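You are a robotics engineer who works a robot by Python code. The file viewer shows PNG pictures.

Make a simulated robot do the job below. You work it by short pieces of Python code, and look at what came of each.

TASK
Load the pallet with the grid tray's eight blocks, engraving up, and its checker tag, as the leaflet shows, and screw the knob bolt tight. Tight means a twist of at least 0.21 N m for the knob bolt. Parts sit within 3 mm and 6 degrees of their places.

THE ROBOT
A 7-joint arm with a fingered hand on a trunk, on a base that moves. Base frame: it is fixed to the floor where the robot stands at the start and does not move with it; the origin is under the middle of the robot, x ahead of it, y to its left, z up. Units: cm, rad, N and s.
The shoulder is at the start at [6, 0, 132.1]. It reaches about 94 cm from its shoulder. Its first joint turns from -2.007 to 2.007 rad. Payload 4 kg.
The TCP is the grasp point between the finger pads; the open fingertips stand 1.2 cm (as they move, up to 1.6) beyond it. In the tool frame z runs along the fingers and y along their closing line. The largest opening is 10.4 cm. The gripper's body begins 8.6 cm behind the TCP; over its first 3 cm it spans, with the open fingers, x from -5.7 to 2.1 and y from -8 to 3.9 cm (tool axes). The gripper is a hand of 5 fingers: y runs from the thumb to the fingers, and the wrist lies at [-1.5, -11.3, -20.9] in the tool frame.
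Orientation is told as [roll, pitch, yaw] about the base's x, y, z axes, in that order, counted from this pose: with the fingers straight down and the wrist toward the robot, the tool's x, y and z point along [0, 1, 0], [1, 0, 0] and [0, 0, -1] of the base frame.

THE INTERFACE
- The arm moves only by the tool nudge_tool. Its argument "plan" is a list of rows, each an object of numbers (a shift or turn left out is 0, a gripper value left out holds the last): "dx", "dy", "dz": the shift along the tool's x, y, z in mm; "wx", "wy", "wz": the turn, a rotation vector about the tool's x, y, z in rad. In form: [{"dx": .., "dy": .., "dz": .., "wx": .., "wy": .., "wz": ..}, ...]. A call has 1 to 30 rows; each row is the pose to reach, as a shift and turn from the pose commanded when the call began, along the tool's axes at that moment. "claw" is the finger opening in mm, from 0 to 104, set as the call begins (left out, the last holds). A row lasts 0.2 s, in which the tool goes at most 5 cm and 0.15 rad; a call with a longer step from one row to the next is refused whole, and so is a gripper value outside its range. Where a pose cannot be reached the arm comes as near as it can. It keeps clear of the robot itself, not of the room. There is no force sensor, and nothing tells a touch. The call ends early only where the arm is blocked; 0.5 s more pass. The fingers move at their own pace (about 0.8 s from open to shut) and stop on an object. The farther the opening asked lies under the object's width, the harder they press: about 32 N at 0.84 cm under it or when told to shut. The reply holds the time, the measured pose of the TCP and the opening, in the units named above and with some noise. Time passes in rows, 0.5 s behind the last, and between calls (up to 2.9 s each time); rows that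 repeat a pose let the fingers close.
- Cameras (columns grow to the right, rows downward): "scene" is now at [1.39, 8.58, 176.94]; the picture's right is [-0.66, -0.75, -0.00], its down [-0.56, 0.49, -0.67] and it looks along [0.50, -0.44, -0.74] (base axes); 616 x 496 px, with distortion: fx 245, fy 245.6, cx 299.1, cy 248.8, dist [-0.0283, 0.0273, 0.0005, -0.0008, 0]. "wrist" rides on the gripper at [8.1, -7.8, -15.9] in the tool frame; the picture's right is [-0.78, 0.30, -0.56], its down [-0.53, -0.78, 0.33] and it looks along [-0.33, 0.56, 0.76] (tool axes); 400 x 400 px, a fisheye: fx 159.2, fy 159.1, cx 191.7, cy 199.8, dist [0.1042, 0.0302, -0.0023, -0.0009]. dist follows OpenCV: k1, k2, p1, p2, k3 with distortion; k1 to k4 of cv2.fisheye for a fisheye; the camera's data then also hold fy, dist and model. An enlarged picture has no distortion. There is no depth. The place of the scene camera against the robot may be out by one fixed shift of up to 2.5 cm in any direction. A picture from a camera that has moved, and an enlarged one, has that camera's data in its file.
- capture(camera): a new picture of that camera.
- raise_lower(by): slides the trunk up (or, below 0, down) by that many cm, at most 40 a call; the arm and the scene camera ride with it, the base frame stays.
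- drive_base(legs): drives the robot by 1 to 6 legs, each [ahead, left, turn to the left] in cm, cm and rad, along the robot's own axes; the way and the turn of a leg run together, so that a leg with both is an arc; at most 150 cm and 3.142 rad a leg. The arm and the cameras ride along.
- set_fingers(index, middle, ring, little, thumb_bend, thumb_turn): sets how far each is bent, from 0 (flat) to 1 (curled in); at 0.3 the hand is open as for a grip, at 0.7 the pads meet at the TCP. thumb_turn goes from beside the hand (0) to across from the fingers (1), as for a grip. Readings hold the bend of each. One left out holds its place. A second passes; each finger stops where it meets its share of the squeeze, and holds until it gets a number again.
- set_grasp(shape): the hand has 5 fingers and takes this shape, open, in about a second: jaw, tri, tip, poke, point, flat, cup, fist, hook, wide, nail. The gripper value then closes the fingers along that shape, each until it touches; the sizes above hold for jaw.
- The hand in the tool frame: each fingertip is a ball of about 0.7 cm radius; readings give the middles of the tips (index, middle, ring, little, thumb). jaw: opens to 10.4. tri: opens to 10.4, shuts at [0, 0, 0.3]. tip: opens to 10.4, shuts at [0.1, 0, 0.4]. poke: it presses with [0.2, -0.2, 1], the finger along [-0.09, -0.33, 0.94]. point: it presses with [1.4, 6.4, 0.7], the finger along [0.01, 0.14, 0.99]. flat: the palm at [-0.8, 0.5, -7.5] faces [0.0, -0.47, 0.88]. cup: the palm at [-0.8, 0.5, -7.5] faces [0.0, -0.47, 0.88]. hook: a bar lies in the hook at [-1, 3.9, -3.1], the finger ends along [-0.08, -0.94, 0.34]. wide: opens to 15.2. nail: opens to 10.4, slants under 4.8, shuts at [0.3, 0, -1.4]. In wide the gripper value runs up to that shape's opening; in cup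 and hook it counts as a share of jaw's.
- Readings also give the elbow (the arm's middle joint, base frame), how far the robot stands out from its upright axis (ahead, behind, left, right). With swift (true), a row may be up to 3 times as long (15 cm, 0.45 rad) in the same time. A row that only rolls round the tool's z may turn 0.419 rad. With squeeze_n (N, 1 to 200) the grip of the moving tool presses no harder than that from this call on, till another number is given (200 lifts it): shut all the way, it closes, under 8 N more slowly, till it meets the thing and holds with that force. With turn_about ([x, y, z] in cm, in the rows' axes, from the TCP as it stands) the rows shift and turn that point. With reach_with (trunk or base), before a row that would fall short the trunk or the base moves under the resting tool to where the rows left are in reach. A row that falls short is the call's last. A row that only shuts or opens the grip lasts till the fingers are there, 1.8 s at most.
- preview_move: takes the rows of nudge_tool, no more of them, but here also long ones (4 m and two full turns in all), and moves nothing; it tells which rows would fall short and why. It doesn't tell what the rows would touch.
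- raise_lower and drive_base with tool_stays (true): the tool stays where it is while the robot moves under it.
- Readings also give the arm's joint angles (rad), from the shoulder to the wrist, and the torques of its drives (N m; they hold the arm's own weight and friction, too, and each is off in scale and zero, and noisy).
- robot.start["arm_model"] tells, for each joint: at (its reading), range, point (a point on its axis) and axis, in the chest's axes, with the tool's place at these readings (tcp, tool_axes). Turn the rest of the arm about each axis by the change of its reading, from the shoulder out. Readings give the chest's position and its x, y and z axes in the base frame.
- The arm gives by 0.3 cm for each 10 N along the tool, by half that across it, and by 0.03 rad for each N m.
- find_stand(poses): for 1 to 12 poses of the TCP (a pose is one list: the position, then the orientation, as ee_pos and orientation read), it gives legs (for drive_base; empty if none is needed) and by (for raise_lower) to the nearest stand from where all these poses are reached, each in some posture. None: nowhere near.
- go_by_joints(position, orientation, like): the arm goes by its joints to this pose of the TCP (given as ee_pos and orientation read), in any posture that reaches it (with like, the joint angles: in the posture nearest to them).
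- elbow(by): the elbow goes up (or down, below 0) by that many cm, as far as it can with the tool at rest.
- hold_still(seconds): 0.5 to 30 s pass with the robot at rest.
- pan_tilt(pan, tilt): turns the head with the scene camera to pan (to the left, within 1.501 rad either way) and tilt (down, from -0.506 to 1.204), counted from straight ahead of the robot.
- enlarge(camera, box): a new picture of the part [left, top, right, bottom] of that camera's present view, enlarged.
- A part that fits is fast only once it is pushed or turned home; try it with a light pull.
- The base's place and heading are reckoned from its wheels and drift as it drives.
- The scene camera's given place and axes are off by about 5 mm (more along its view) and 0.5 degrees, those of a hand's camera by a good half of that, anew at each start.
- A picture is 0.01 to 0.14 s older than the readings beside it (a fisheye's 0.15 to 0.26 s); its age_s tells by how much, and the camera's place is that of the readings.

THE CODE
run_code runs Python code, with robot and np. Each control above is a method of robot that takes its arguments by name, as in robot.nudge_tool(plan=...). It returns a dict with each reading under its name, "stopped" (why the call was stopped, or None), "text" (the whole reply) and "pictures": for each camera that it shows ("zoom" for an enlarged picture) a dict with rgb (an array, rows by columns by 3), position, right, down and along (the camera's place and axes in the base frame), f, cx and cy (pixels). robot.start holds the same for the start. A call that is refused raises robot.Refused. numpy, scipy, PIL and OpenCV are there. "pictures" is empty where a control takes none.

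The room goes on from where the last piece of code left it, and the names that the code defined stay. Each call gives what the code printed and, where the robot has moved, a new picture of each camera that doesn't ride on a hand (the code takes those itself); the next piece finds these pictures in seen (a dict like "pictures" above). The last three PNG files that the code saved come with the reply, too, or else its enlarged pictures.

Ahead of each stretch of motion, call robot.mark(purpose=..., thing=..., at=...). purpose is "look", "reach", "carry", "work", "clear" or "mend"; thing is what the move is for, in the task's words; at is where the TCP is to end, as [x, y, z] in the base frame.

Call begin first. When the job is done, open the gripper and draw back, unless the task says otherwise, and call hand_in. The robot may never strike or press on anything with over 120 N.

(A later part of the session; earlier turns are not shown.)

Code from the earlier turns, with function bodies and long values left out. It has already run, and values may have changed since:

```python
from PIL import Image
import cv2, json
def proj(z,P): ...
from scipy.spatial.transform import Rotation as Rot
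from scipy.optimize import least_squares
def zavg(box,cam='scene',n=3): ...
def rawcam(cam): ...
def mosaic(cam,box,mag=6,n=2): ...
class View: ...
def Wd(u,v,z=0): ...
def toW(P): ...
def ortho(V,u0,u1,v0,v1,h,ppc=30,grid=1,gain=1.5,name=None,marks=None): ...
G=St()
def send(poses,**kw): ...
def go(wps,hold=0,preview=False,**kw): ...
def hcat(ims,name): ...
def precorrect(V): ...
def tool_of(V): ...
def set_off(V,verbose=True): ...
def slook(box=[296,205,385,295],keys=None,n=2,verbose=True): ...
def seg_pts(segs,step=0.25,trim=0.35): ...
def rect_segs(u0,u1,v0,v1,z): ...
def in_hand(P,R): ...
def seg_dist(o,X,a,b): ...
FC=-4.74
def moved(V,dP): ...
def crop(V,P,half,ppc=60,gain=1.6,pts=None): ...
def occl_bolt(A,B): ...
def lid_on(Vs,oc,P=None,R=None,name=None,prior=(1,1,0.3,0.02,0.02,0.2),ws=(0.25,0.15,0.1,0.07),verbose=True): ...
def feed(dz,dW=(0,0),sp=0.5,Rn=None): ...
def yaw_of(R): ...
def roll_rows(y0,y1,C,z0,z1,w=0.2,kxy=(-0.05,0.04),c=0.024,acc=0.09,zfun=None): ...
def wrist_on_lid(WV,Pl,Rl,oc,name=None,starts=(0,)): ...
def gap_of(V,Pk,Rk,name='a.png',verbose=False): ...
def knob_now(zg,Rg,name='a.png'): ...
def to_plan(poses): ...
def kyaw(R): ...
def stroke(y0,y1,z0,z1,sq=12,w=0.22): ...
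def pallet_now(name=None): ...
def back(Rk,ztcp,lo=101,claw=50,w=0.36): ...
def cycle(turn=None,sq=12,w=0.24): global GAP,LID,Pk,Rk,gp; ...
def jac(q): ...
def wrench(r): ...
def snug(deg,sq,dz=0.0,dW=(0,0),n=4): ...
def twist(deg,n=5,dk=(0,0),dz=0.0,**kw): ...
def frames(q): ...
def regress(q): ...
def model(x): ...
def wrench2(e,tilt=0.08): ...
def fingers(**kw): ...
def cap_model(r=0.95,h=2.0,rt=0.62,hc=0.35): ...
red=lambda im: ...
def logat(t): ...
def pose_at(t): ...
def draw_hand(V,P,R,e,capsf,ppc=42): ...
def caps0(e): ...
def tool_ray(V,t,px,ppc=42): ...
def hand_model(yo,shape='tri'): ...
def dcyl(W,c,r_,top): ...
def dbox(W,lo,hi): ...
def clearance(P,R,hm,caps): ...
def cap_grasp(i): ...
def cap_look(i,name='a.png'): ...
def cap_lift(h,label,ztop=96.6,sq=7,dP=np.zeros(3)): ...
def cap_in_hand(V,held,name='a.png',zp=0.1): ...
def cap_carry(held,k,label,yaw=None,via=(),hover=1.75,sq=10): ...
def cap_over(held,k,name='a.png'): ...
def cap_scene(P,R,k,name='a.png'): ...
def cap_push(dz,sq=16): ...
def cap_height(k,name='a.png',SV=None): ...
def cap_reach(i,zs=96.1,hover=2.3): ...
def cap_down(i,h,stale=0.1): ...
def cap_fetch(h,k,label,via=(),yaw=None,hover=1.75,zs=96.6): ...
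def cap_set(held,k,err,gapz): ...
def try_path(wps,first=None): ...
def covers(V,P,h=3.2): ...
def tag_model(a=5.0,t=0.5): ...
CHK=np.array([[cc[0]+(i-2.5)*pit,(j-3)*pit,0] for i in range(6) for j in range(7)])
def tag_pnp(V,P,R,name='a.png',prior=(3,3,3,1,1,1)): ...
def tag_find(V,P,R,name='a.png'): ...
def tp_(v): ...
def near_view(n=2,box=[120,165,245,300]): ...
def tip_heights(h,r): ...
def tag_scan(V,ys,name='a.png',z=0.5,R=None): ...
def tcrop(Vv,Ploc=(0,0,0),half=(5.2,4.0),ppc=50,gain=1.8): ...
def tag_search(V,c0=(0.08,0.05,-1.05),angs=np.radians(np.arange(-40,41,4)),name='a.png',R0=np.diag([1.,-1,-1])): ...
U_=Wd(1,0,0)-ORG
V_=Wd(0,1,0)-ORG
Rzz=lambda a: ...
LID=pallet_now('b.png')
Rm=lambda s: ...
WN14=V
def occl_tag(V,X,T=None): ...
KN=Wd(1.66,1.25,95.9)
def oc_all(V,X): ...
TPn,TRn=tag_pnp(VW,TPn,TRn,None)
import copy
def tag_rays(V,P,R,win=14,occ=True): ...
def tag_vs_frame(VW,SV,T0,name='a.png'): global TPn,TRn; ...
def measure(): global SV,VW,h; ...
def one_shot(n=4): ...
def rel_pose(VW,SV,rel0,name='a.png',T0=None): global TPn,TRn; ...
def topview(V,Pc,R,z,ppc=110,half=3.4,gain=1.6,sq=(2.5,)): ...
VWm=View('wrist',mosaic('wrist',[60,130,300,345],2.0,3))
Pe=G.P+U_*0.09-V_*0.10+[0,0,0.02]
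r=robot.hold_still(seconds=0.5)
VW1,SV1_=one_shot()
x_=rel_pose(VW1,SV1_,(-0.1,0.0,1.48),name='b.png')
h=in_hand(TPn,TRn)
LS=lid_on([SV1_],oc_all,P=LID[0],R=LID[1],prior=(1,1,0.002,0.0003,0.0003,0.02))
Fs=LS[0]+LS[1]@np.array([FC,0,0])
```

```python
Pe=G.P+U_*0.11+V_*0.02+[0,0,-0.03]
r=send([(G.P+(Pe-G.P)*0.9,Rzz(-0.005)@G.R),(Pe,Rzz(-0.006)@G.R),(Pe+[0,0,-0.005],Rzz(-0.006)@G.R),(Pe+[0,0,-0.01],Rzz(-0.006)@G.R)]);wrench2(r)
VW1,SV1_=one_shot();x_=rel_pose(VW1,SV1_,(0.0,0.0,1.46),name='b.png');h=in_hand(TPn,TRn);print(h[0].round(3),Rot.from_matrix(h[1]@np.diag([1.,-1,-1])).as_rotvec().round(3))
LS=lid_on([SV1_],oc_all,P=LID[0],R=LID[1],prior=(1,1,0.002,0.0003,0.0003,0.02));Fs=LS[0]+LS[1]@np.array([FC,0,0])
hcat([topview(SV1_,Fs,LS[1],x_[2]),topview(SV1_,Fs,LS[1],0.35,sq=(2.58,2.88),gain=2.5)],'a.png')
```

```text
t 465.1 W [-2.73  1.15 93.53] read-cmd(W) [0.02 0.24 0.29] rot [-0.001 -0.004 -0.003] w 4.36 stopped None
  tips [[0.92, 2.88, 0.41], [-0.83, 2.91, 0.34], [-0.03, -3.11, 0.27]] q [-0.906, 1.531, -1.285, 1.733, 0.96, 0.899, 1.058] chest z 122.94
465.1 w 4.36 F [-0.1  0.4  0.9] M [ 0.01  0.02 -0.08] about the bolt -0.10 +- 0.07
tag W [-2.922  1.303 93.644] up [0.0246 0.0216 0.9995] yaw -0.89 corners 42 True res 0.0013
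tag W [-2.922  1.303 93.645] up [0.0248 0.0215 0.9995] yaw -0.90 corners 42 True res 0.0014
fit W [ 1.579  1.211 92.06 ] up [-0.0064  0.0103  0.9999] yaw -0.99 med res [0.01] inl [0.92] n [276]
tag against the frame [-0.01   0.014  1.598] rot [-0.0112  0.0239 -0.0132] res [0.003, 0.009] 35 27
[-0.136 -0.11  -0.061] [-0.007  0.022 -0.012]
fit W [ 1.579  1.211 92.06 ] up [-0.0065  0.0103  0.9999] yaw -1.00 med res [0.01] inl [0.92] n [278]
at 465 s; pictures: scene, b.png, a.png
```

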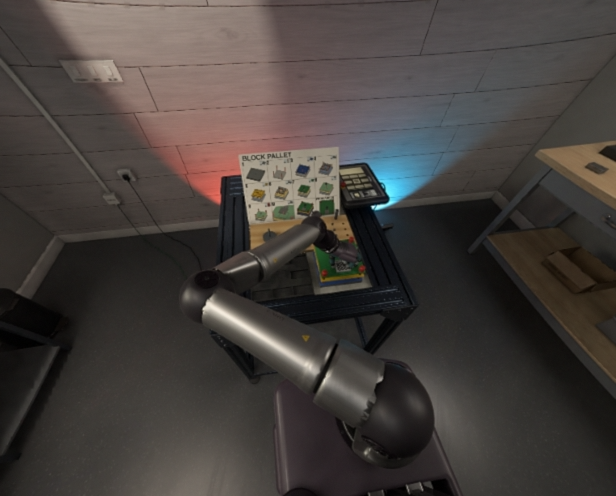

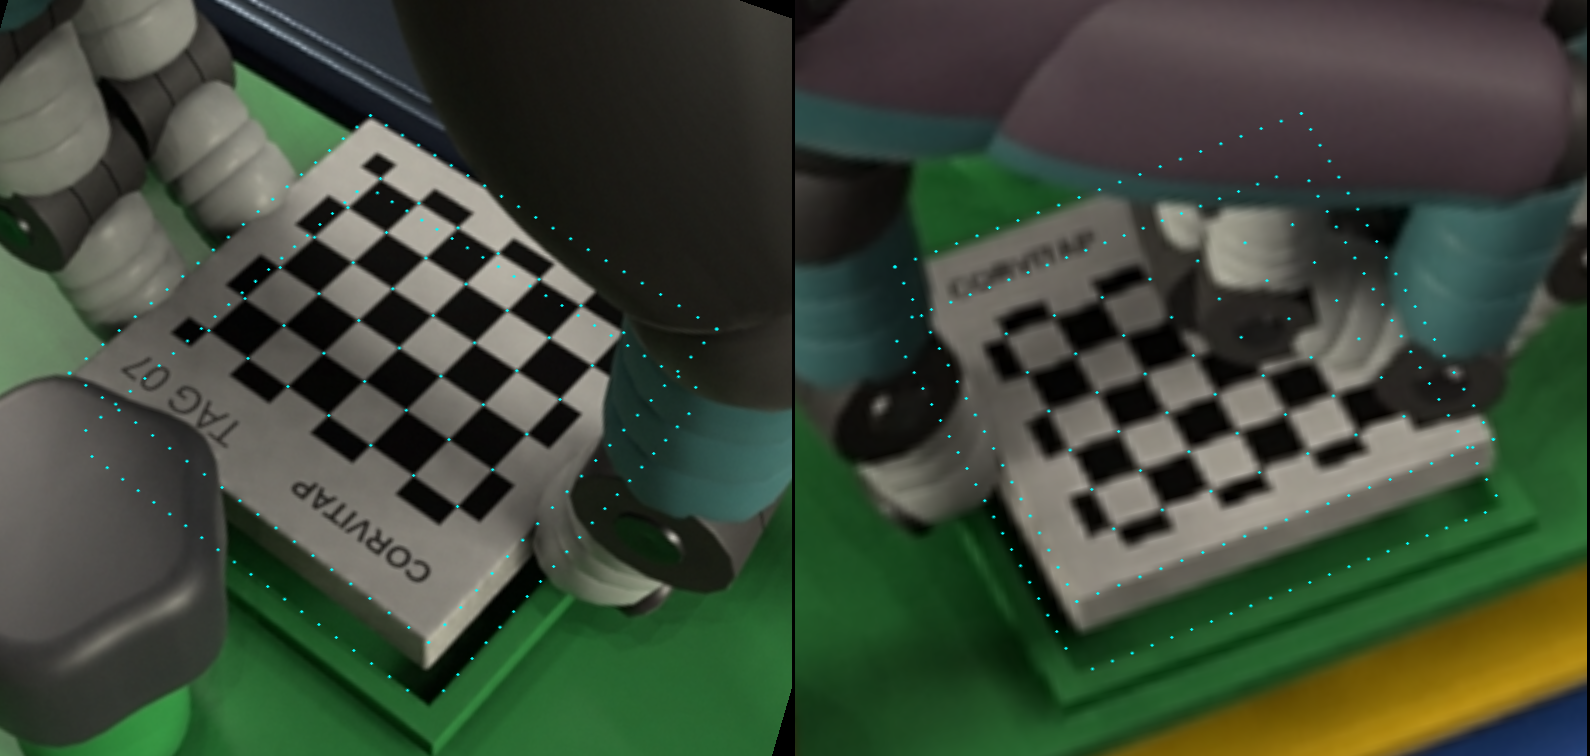

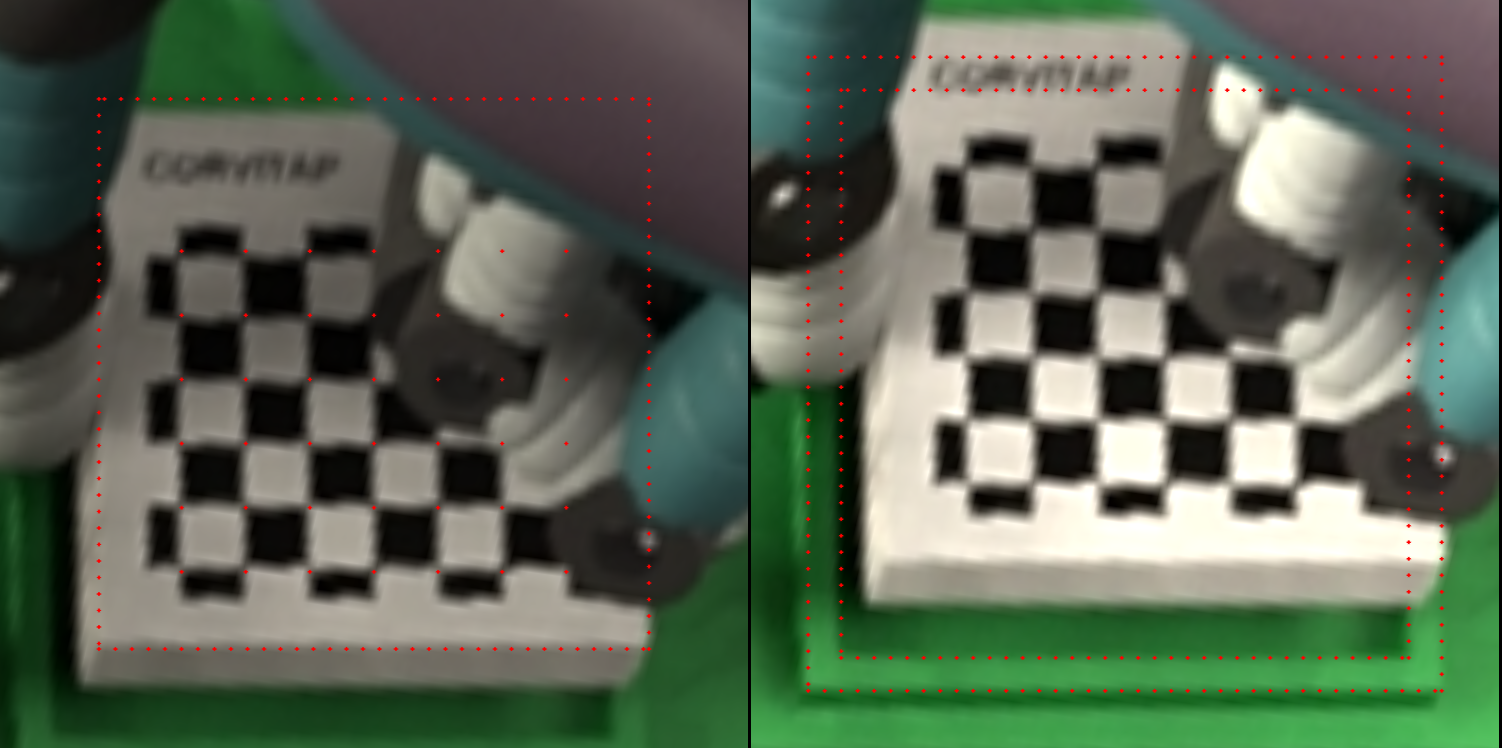

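```python
robot.mark(purpose='clear',thing='checker tag',at=G.Pt.round(1).tolist())
r=send([(G.P,G.R)]*3,claw=53,squeeze_n=200);wrench2(r)
VW1,SV1_=one_shot();set_off(VW1,False)
T0=tag_search(VW1,c0=(-0.12,-0.1,0.7),angs=np.radians([-4,0,4]),name=None);hh=in_hand(*T0);print(hh[0].round(3),Rot.from_matrix(hh[1]@np.diag([1.,-1,-1])).as_rotvec().round(3))
x_=rel_pose(VW1,SV1_,(0.0,0.0,1.6-(hh[0][2]-h[0][2])),name='b.png',T0=T0)
LS=lid_on([SV1_],oc_all,P=LID[0],R=LID[1],prior=(1,1,0.002,0.0003,0.0003,0.02));Fs=LS[0]+LS[1]@np.array([FC,0,0])
hcat([topview(SV1_,Fs,LS[1],0.6),topview(SV1_,Fs,LS[1],0.35,sq=(2.58,2.88),gain=2.0)],'a.png')
```

```text
t 466.6 W [-2.75  1.16 93.5 ] read-cmd(W) [-0.    0.24  0.26] rot [-0.001 -0.004 -0.003] w 5.4 stopped None
  tips [[0.94, 3.48, 0.4], [-0.81, 3.28, 0.38], [0.03, -3.53, 0.39]] q [-0.906, 1.531, -1.283, 1.735, 0.96, 0.899, 1.059] chest z 122.94
466.6 w 5.4 F [0.  0.4 0. ] M [ 0.01 -0.01 -0.06] about the bolt -0.08 +- 0.07
[array([63.28,  0.  , -0.2 ,  0.4 ]), array([62.36,  0.07, -0.2 ,  0.2 ]), array([62.1 , -0.07,  0.  ,  0.2 ])]
tag W [-2.897  1.298 92.862] up [-0.0013  0.0025  1.    ] yaw -1.86 corners 42 True res 0.0014
tag W [-2.897  1.297 92.862] up [-0.0013  0.0025  1.    ] yaw -1.86 corners 42 True res 0.0013
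[-0.051 -0.105  0.688] [0.012 0.047 0.004]
tag W [-2.897  1.297 92.862] up [-0.0013  0.0025  1.    ] yaw -1.86 corners 42 True res 0.0013
fit W [ 1.6    1.207 92.06 ] up [-0.0065  0.0103  0.9999] yaw -0.94 med res [0.008] inl [0.92] n [254]
tag against the frame [ 0.013 -0.013  0.749] rot [ 0.0079 -0.0023 -0.0283] res [0.002, 0.01] 35 29
fit W [ 1.601  1.207 92.06 ] up [-0.0065  0.0103  0.9999] yaw -0.93 med res [0.008] inl [0.92] n [243]
at 467 s; pictures: scene, b.png, a.png
```

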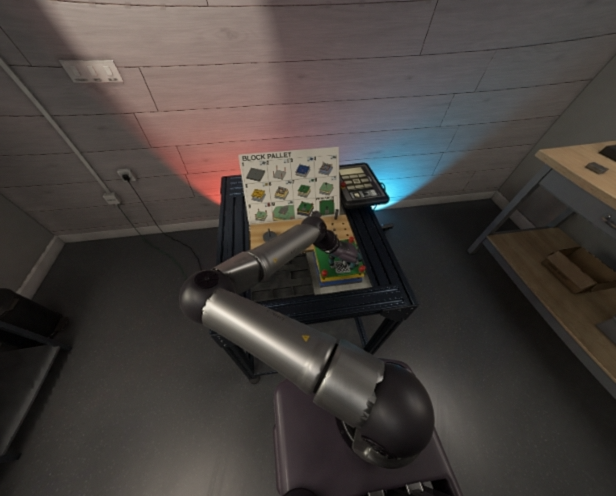

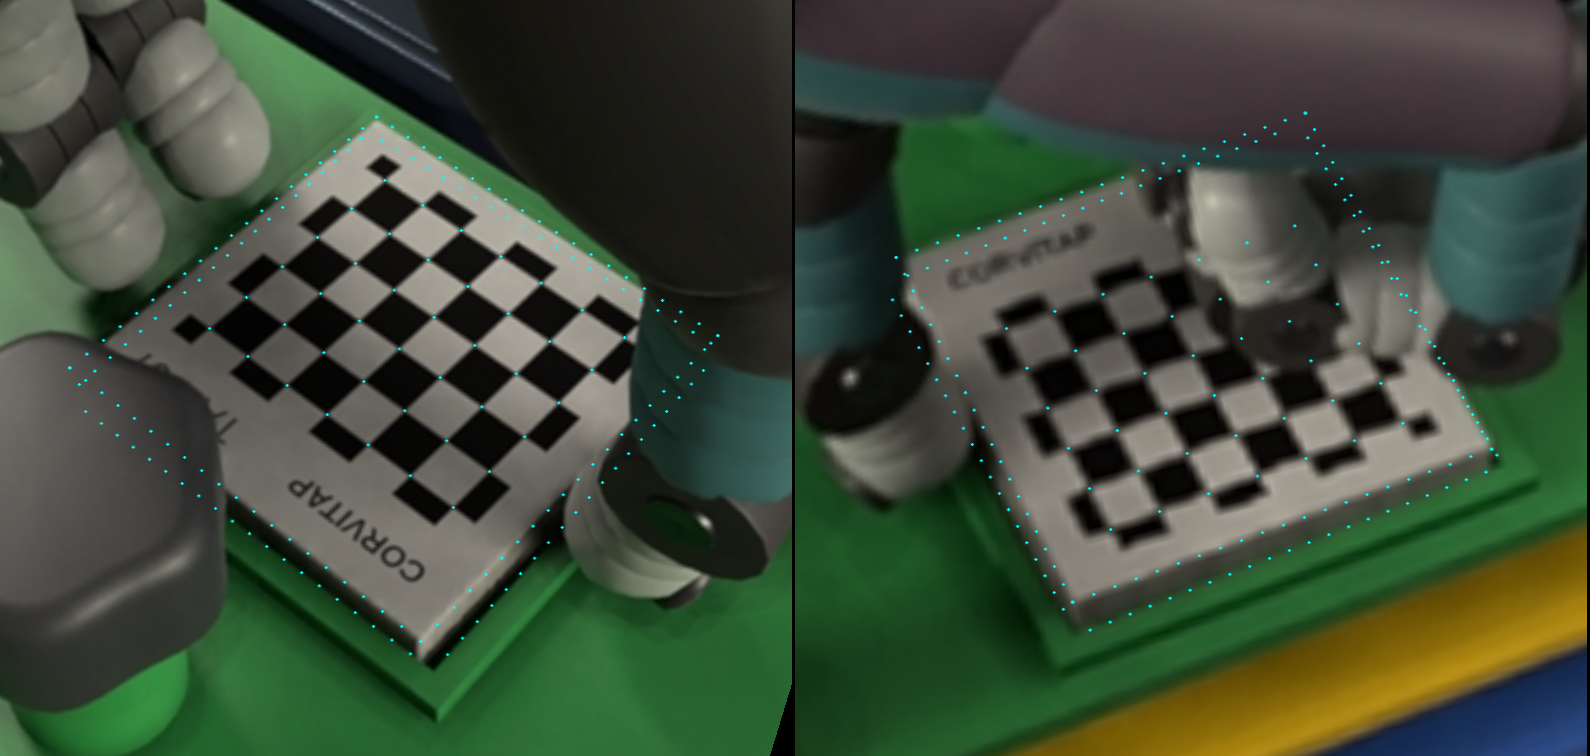

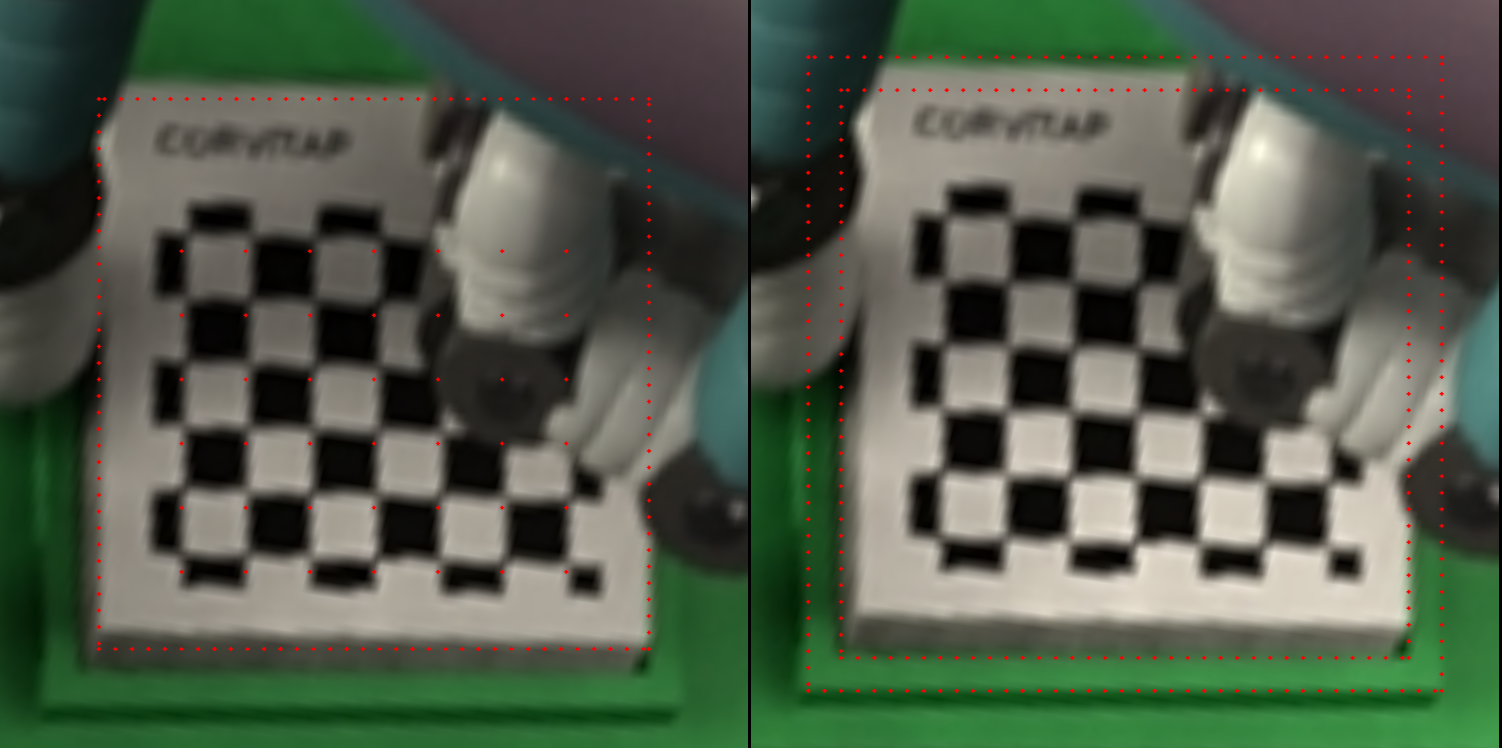

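```python
def side_img(V,T,side,gain=2.2,ppc=150):
    xs=np.arange(-3.1,3.1,1/ppc);ds=np.arange(-0.3,1.5,1/ppc);X,D=np.meshgrid(xs,ds);c=np.full_like(X,2.5)
    L={'far':[c,X,-D],'near':[-c,-X,-D],'left':[X,c,-D]}[side]
    im,_=V.sample(T[0]+np.stack(L,-1)@T[1].T);im=np.clip(im*gain,0,255).astype(np.uint8).copy()
    for d in (0,0.5,1.0): im[int((d+0.3)*ppc),::6]=(255,0,0)
    return im
Th=tag_pnp(WN14,*tag_find(WN14,tool_of(WN14)[0]+tool_of(WN14)[1]@np.array([-0.14,-0.06,-0.02]),TRn,None),None)
Image.fromarray(np.vstack([side_img(WN14,Th,'far',3),side_img(VW1,T0,'far',3),side_img(WN14,Th,'left'),side_img(VW1,T0,'left')])).save('a.png')
S2=copy.copy(SV1_);Q=LID[1]@LS[1].T;S2.p=LID[0]+Q@(SV1_.p-LS[0]);S2.R=Q@SV1_.R
Image.fromarray(np.vstack([side_img(S2,(TPn,TRn),'near'),side_img(S2,(TPn,TRn),'left')])).save('b.png');d=toW(S2.p)-toW(TPn);print(d,d[0]/d[2])
```

```text
tag W [-3.478  1.172 94.44 ] up [-0.0172 -0.0043  0.9998] yaw -0.12 corners 42 True res 0.0020
tag W [-3.476  1.174 94.442] up [-0.0171 -0.0045  0.9998] yaw -0.12 corners 42 True res 0.0020
[-46.51098279  22.86270525  73.12941352] -0.6360092410762276
at 467 s; pictures: a.png, b.png
```

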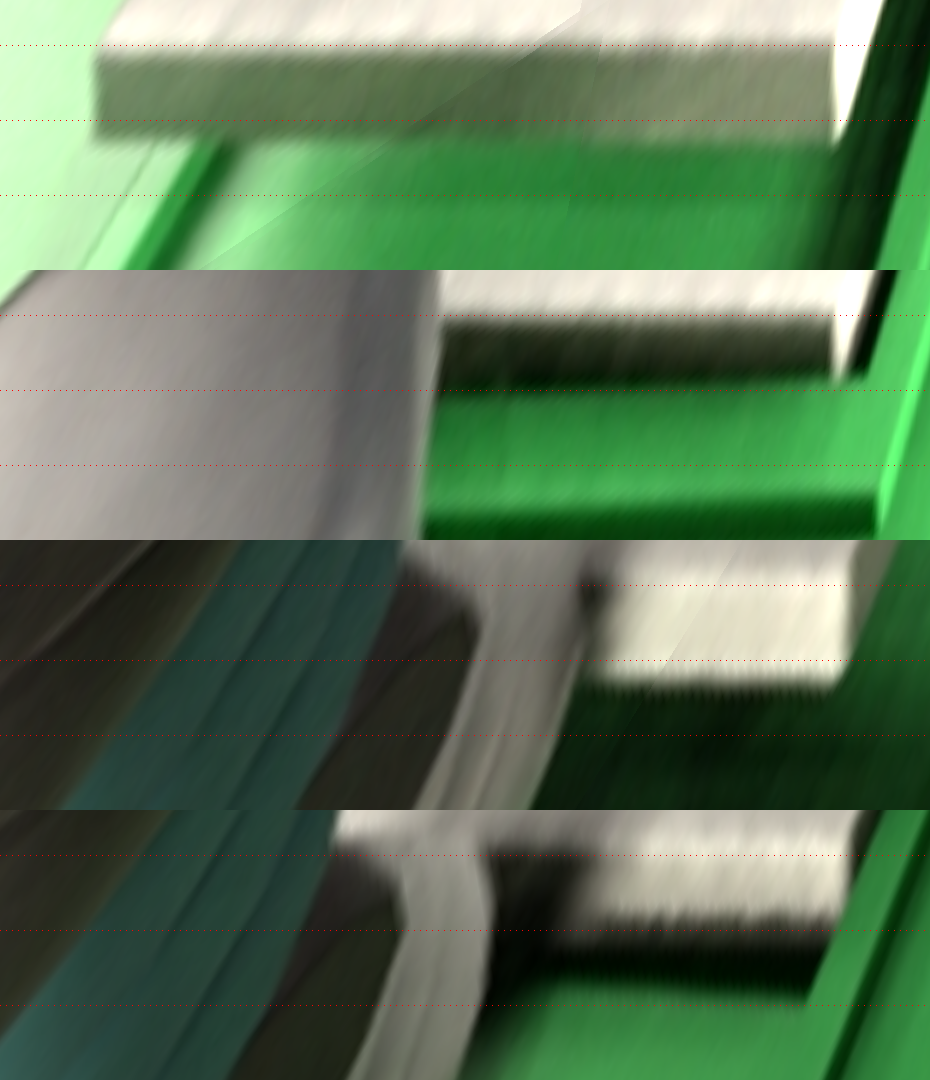

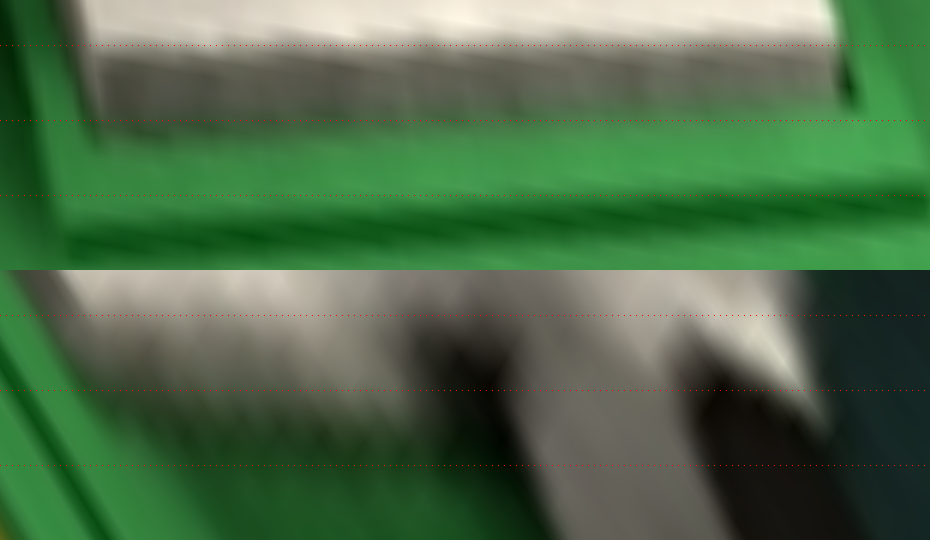

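```python
z=zavg([270,165,350,230],'scene',4);Image.fromarray(np.clip(z['rgb'],0,255).astype(np.uint8)).resize((1232,992),Image.LANCZOS).save('a.png')
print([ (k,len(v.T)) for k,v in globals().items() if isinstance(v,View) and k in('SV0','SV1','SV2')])
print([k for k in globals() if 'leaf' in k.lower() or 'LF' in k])
```

```text
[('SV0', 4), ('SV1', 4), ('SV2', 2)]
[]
at 467 s; pictures: a.png
```

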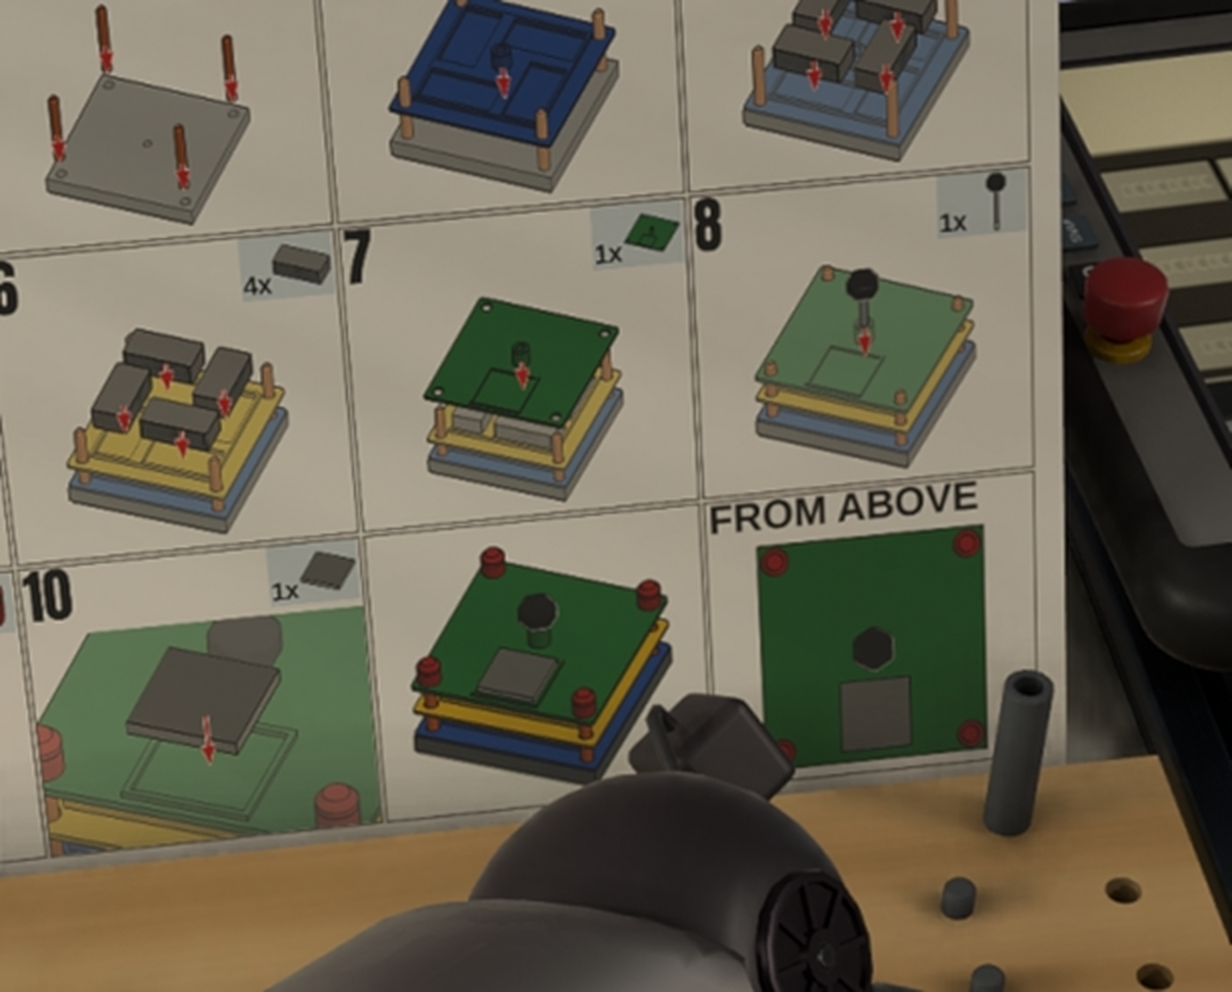

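```python
w0=toW(G.P);Pe=Wd(-6,14,110)
robot.mark(purpose='clear',thing='checker tag',at=Pe.round(1).tolist())
r=go([(Wd(w0[0]-0.3,w0[1],101),G.R,3,3.0),(Pe,G.R,3.5,0)],claw=80)
SV=slook(box=[285,205,385,300],n=3)
L=lid_on([SV],occl_bolt(KN,KN-[0,0,4]),P=LID[0],R=LID[1],prior=(1,1,0.002,0.003,0.003,0.1))
hcat([crop(SV,LID[0]-[0,0,2],(13,12),ppc=45,gain=1.4)],'a.png')
VW=View('wrist',mosaic('wrist',[40,90,300,330],3.0,2));precorrect(VW)
hcat([crop(VW,LID[0]-[0,0,2],(14,12),ppc=40,gain=1.5)],'b.png')
```

```text
t 469.0 W [ -6.18  14.05 110.19] read-cmd(W) [-0.18  0.05  0.19] rot [-0.003 -0.003 -0.003] w 8.13 stopped None
  tips [[0.85, 4.8, 0.42], [-0.77, 4.62, 0.4], [-0.02, -4.77, 0.32]] q [-1.265, 1.326, -1.609, 1.752, 0.702, 1.318, 1.175] chest z 122.89
scene reg [ 0.0017 -0.0072  0.0158  0.0003 -0.0002 -0.0005] {'h1': 0.007, 'h2': 0.009, 'h3': 0.01, 'p2': 0.027}
fit W [ 1.579  1.217 92.06 ] up [-0.0042  0.007   1.    ] yaw -0.80 med res [0.009] inl [0.94] n [325]
at 469 s; pictures: scene, a.png, b.png
```

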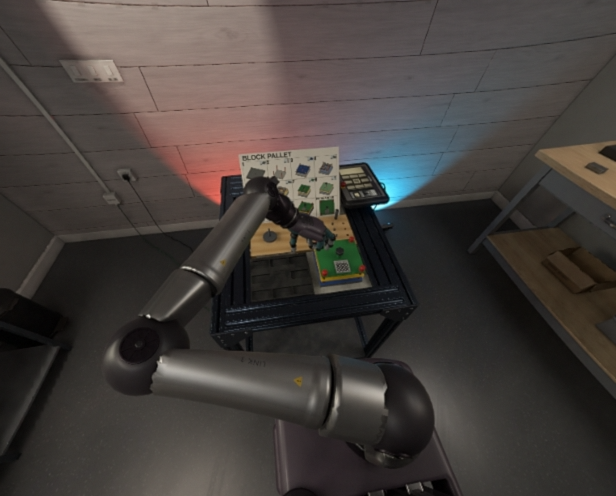

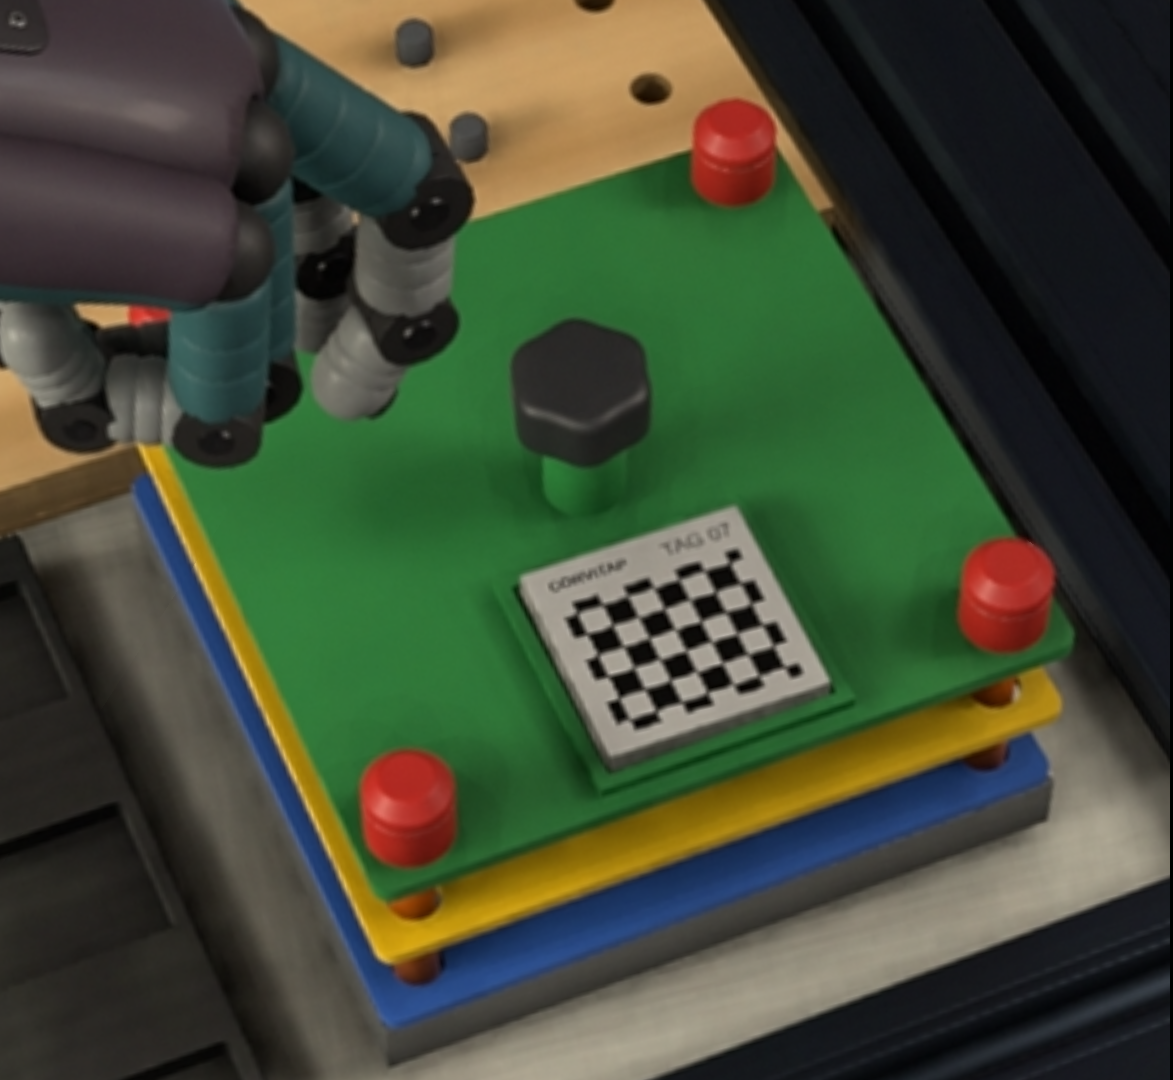

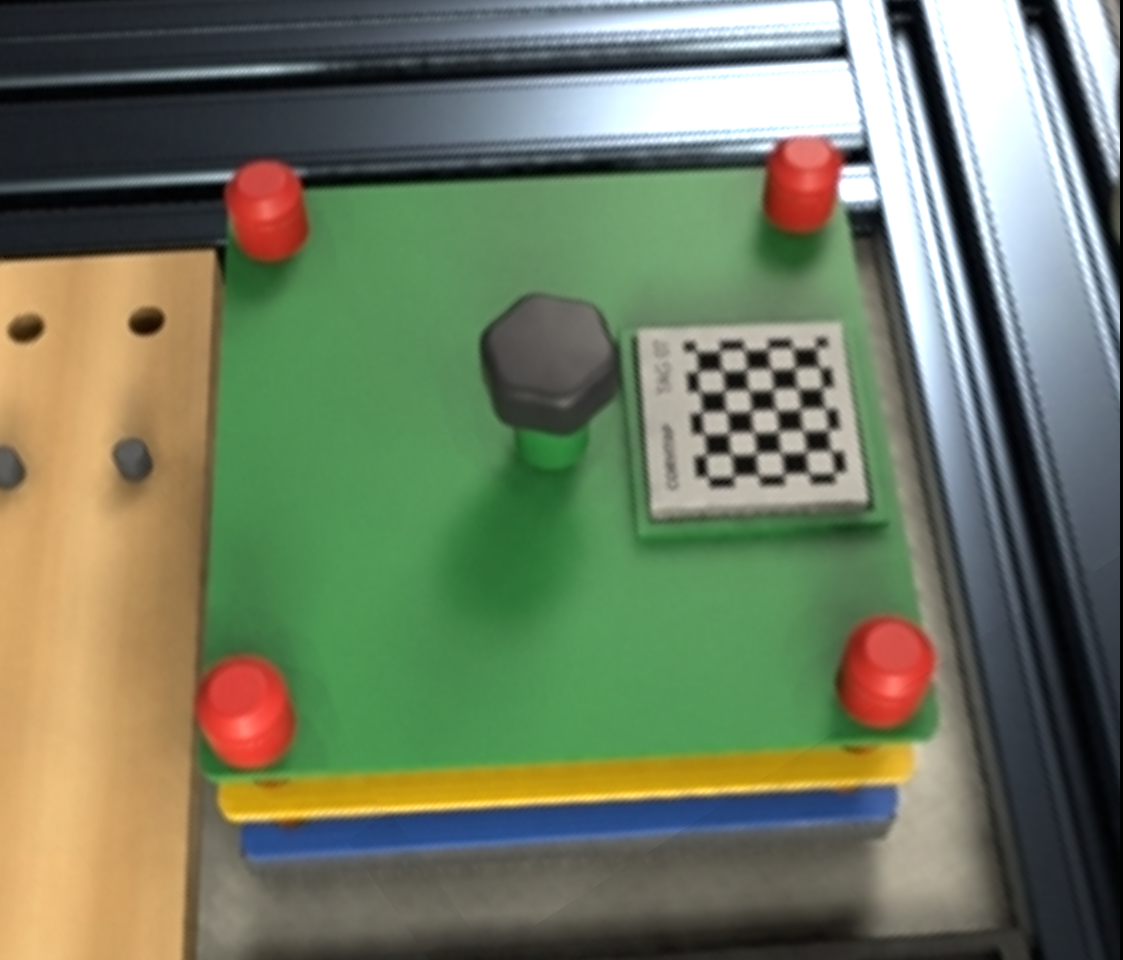

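```python
Fc=L[0]+L[1]@np.array([FC,0,0])
w=rawcam('wrist');q=proj(w,(LID[0])[None])[0]
VW=View('wrist',[zavg([q[0]-62,q[1]-62,q[0]+62,q[1]+62],'wrist',4)]);precorrect(VW)
Tw=tag_find(VW,Fc+[0,0,0.6],Rzz(-0.02)@L[1],None)
oc2=lambda V,X: occl_tag(V,X,Tw)|(seg_dist(V.p,X,KN-[0,0,0.3],KN-[0,0,1.2])<1.85)|(seg_dist(V.p,X,KN,KN-[0,0,4])<1.1)
LW=lid_on([VW],oc2,P=Tw[0]-Tw[1]@np.array([FC,0,0.65]),R=Rzz(0.02)@Tw[1],prior=(1,1,1,0.03,0.03,0.1),ws=(0.4,0.25,0.15,0.1,0.07),name='c.png')
W2=copy.copy(VW);Q=L[1]@LW[1].T;W2.p=L[0]+Q@(VW.p-LW[0]);W2.R=Q@VW.R
P,R=Fc+[0,0,0.65],Rzz(-0.025)@L[1]
for it in range(3):
    m1,d1=tag_rays(W2,P,R,win=18,occ=False);m2,d2=tag_rays(SV,P,R,win=18,occ=False)
    pose=lambda x:(P+x[:3],Rot.from_rotvec(x[3:]).as_matrix()@R)
    f=lambda x:np.r_[np.cross(m1@pose(x)[1].T+pose(x)[0]-W2.p,d1).ravel(),np.cross(m2@pose(x)[1].T+pose(x)[0]-SV.p,d2).ravel()]/0.01
    s=least_squares(f,np.zeros(6),loss='soft_l1',x_scale=[.1,.1,.1,.02,.02,.02]);P,R=pose(s.x)
print('tag top centre against the frame',(L[1].T@(P-Fc)).round(3),'deg',np.degrees(Rot.from_matrix(L[1].T@R).as_rotvec()).round(2),'res',np.median(np.abs(s.fun))*0.01)
z=zavg([205,140,425,320],'scene',3);Image.fromarray(np.clip(z['rgb']*1.3,0,255).astype(np.uint8)).resize((1232,992),Image.LANCZOS).save('a.png')
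Sg=View('scene',mosaic('scene',[240,240,325,305],6,2));Sg.p,Sg.R=SV.p,SV.R
Image.fromarray(ortho(Sg,-11,11,10,37,86.08,ppc=30,gain=2.2,grid=2)).save('b.png')
```

```text
tag W [-2.904  1.251 92.772] up [0.001  0.0045 1.    ] yaw -2.07 corners 42 True res 0.0018
fit W [ 1.924  1.434 92.551] up [-0.011  -0.0147  0.9998] yaw -0.25 med res [0.01] inl [0.88] n [508]
tag top centre against the frame [0.016 0.027 0.729] deg [-0.74 -0.88 -1.84] res 0.020774654830105987
at 469 s; pictures: c.png, a.png, b.png
```

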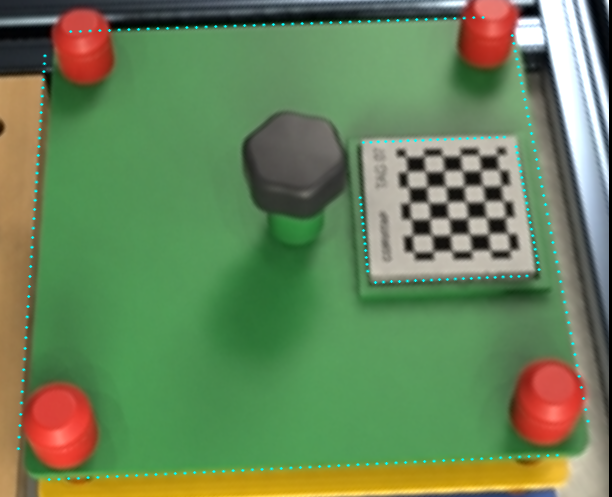

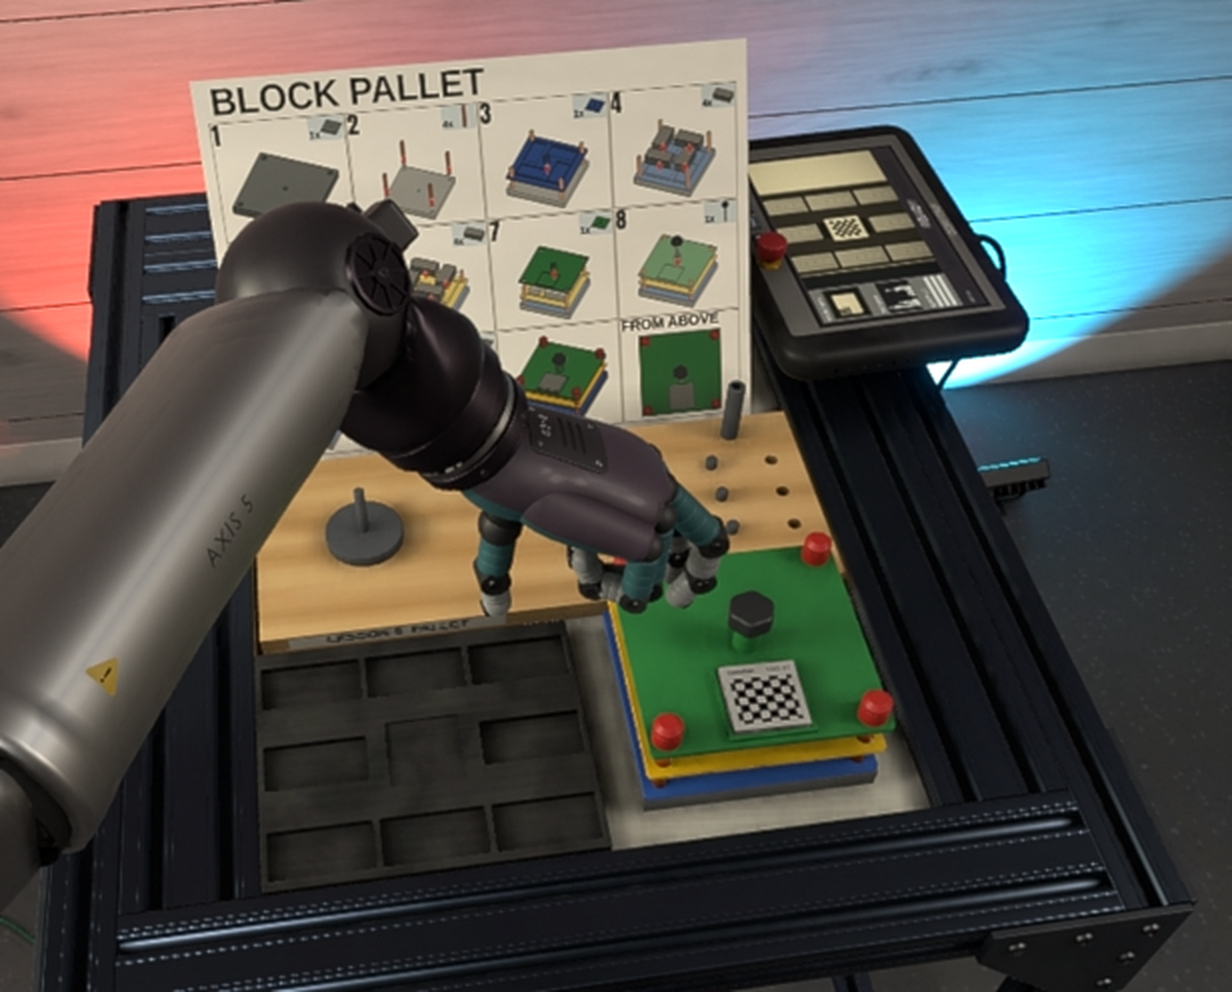

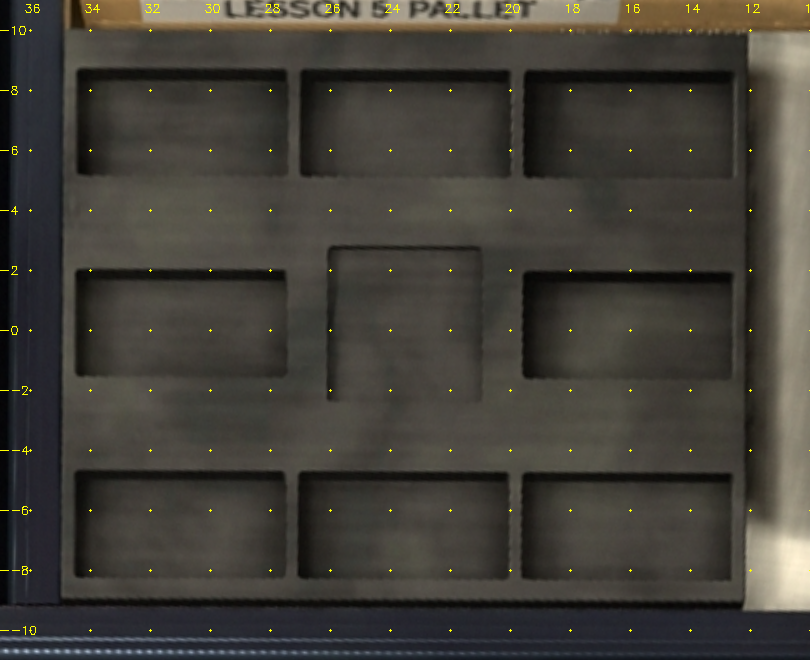

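Request:
hand_in()

```text
Handed in.
```

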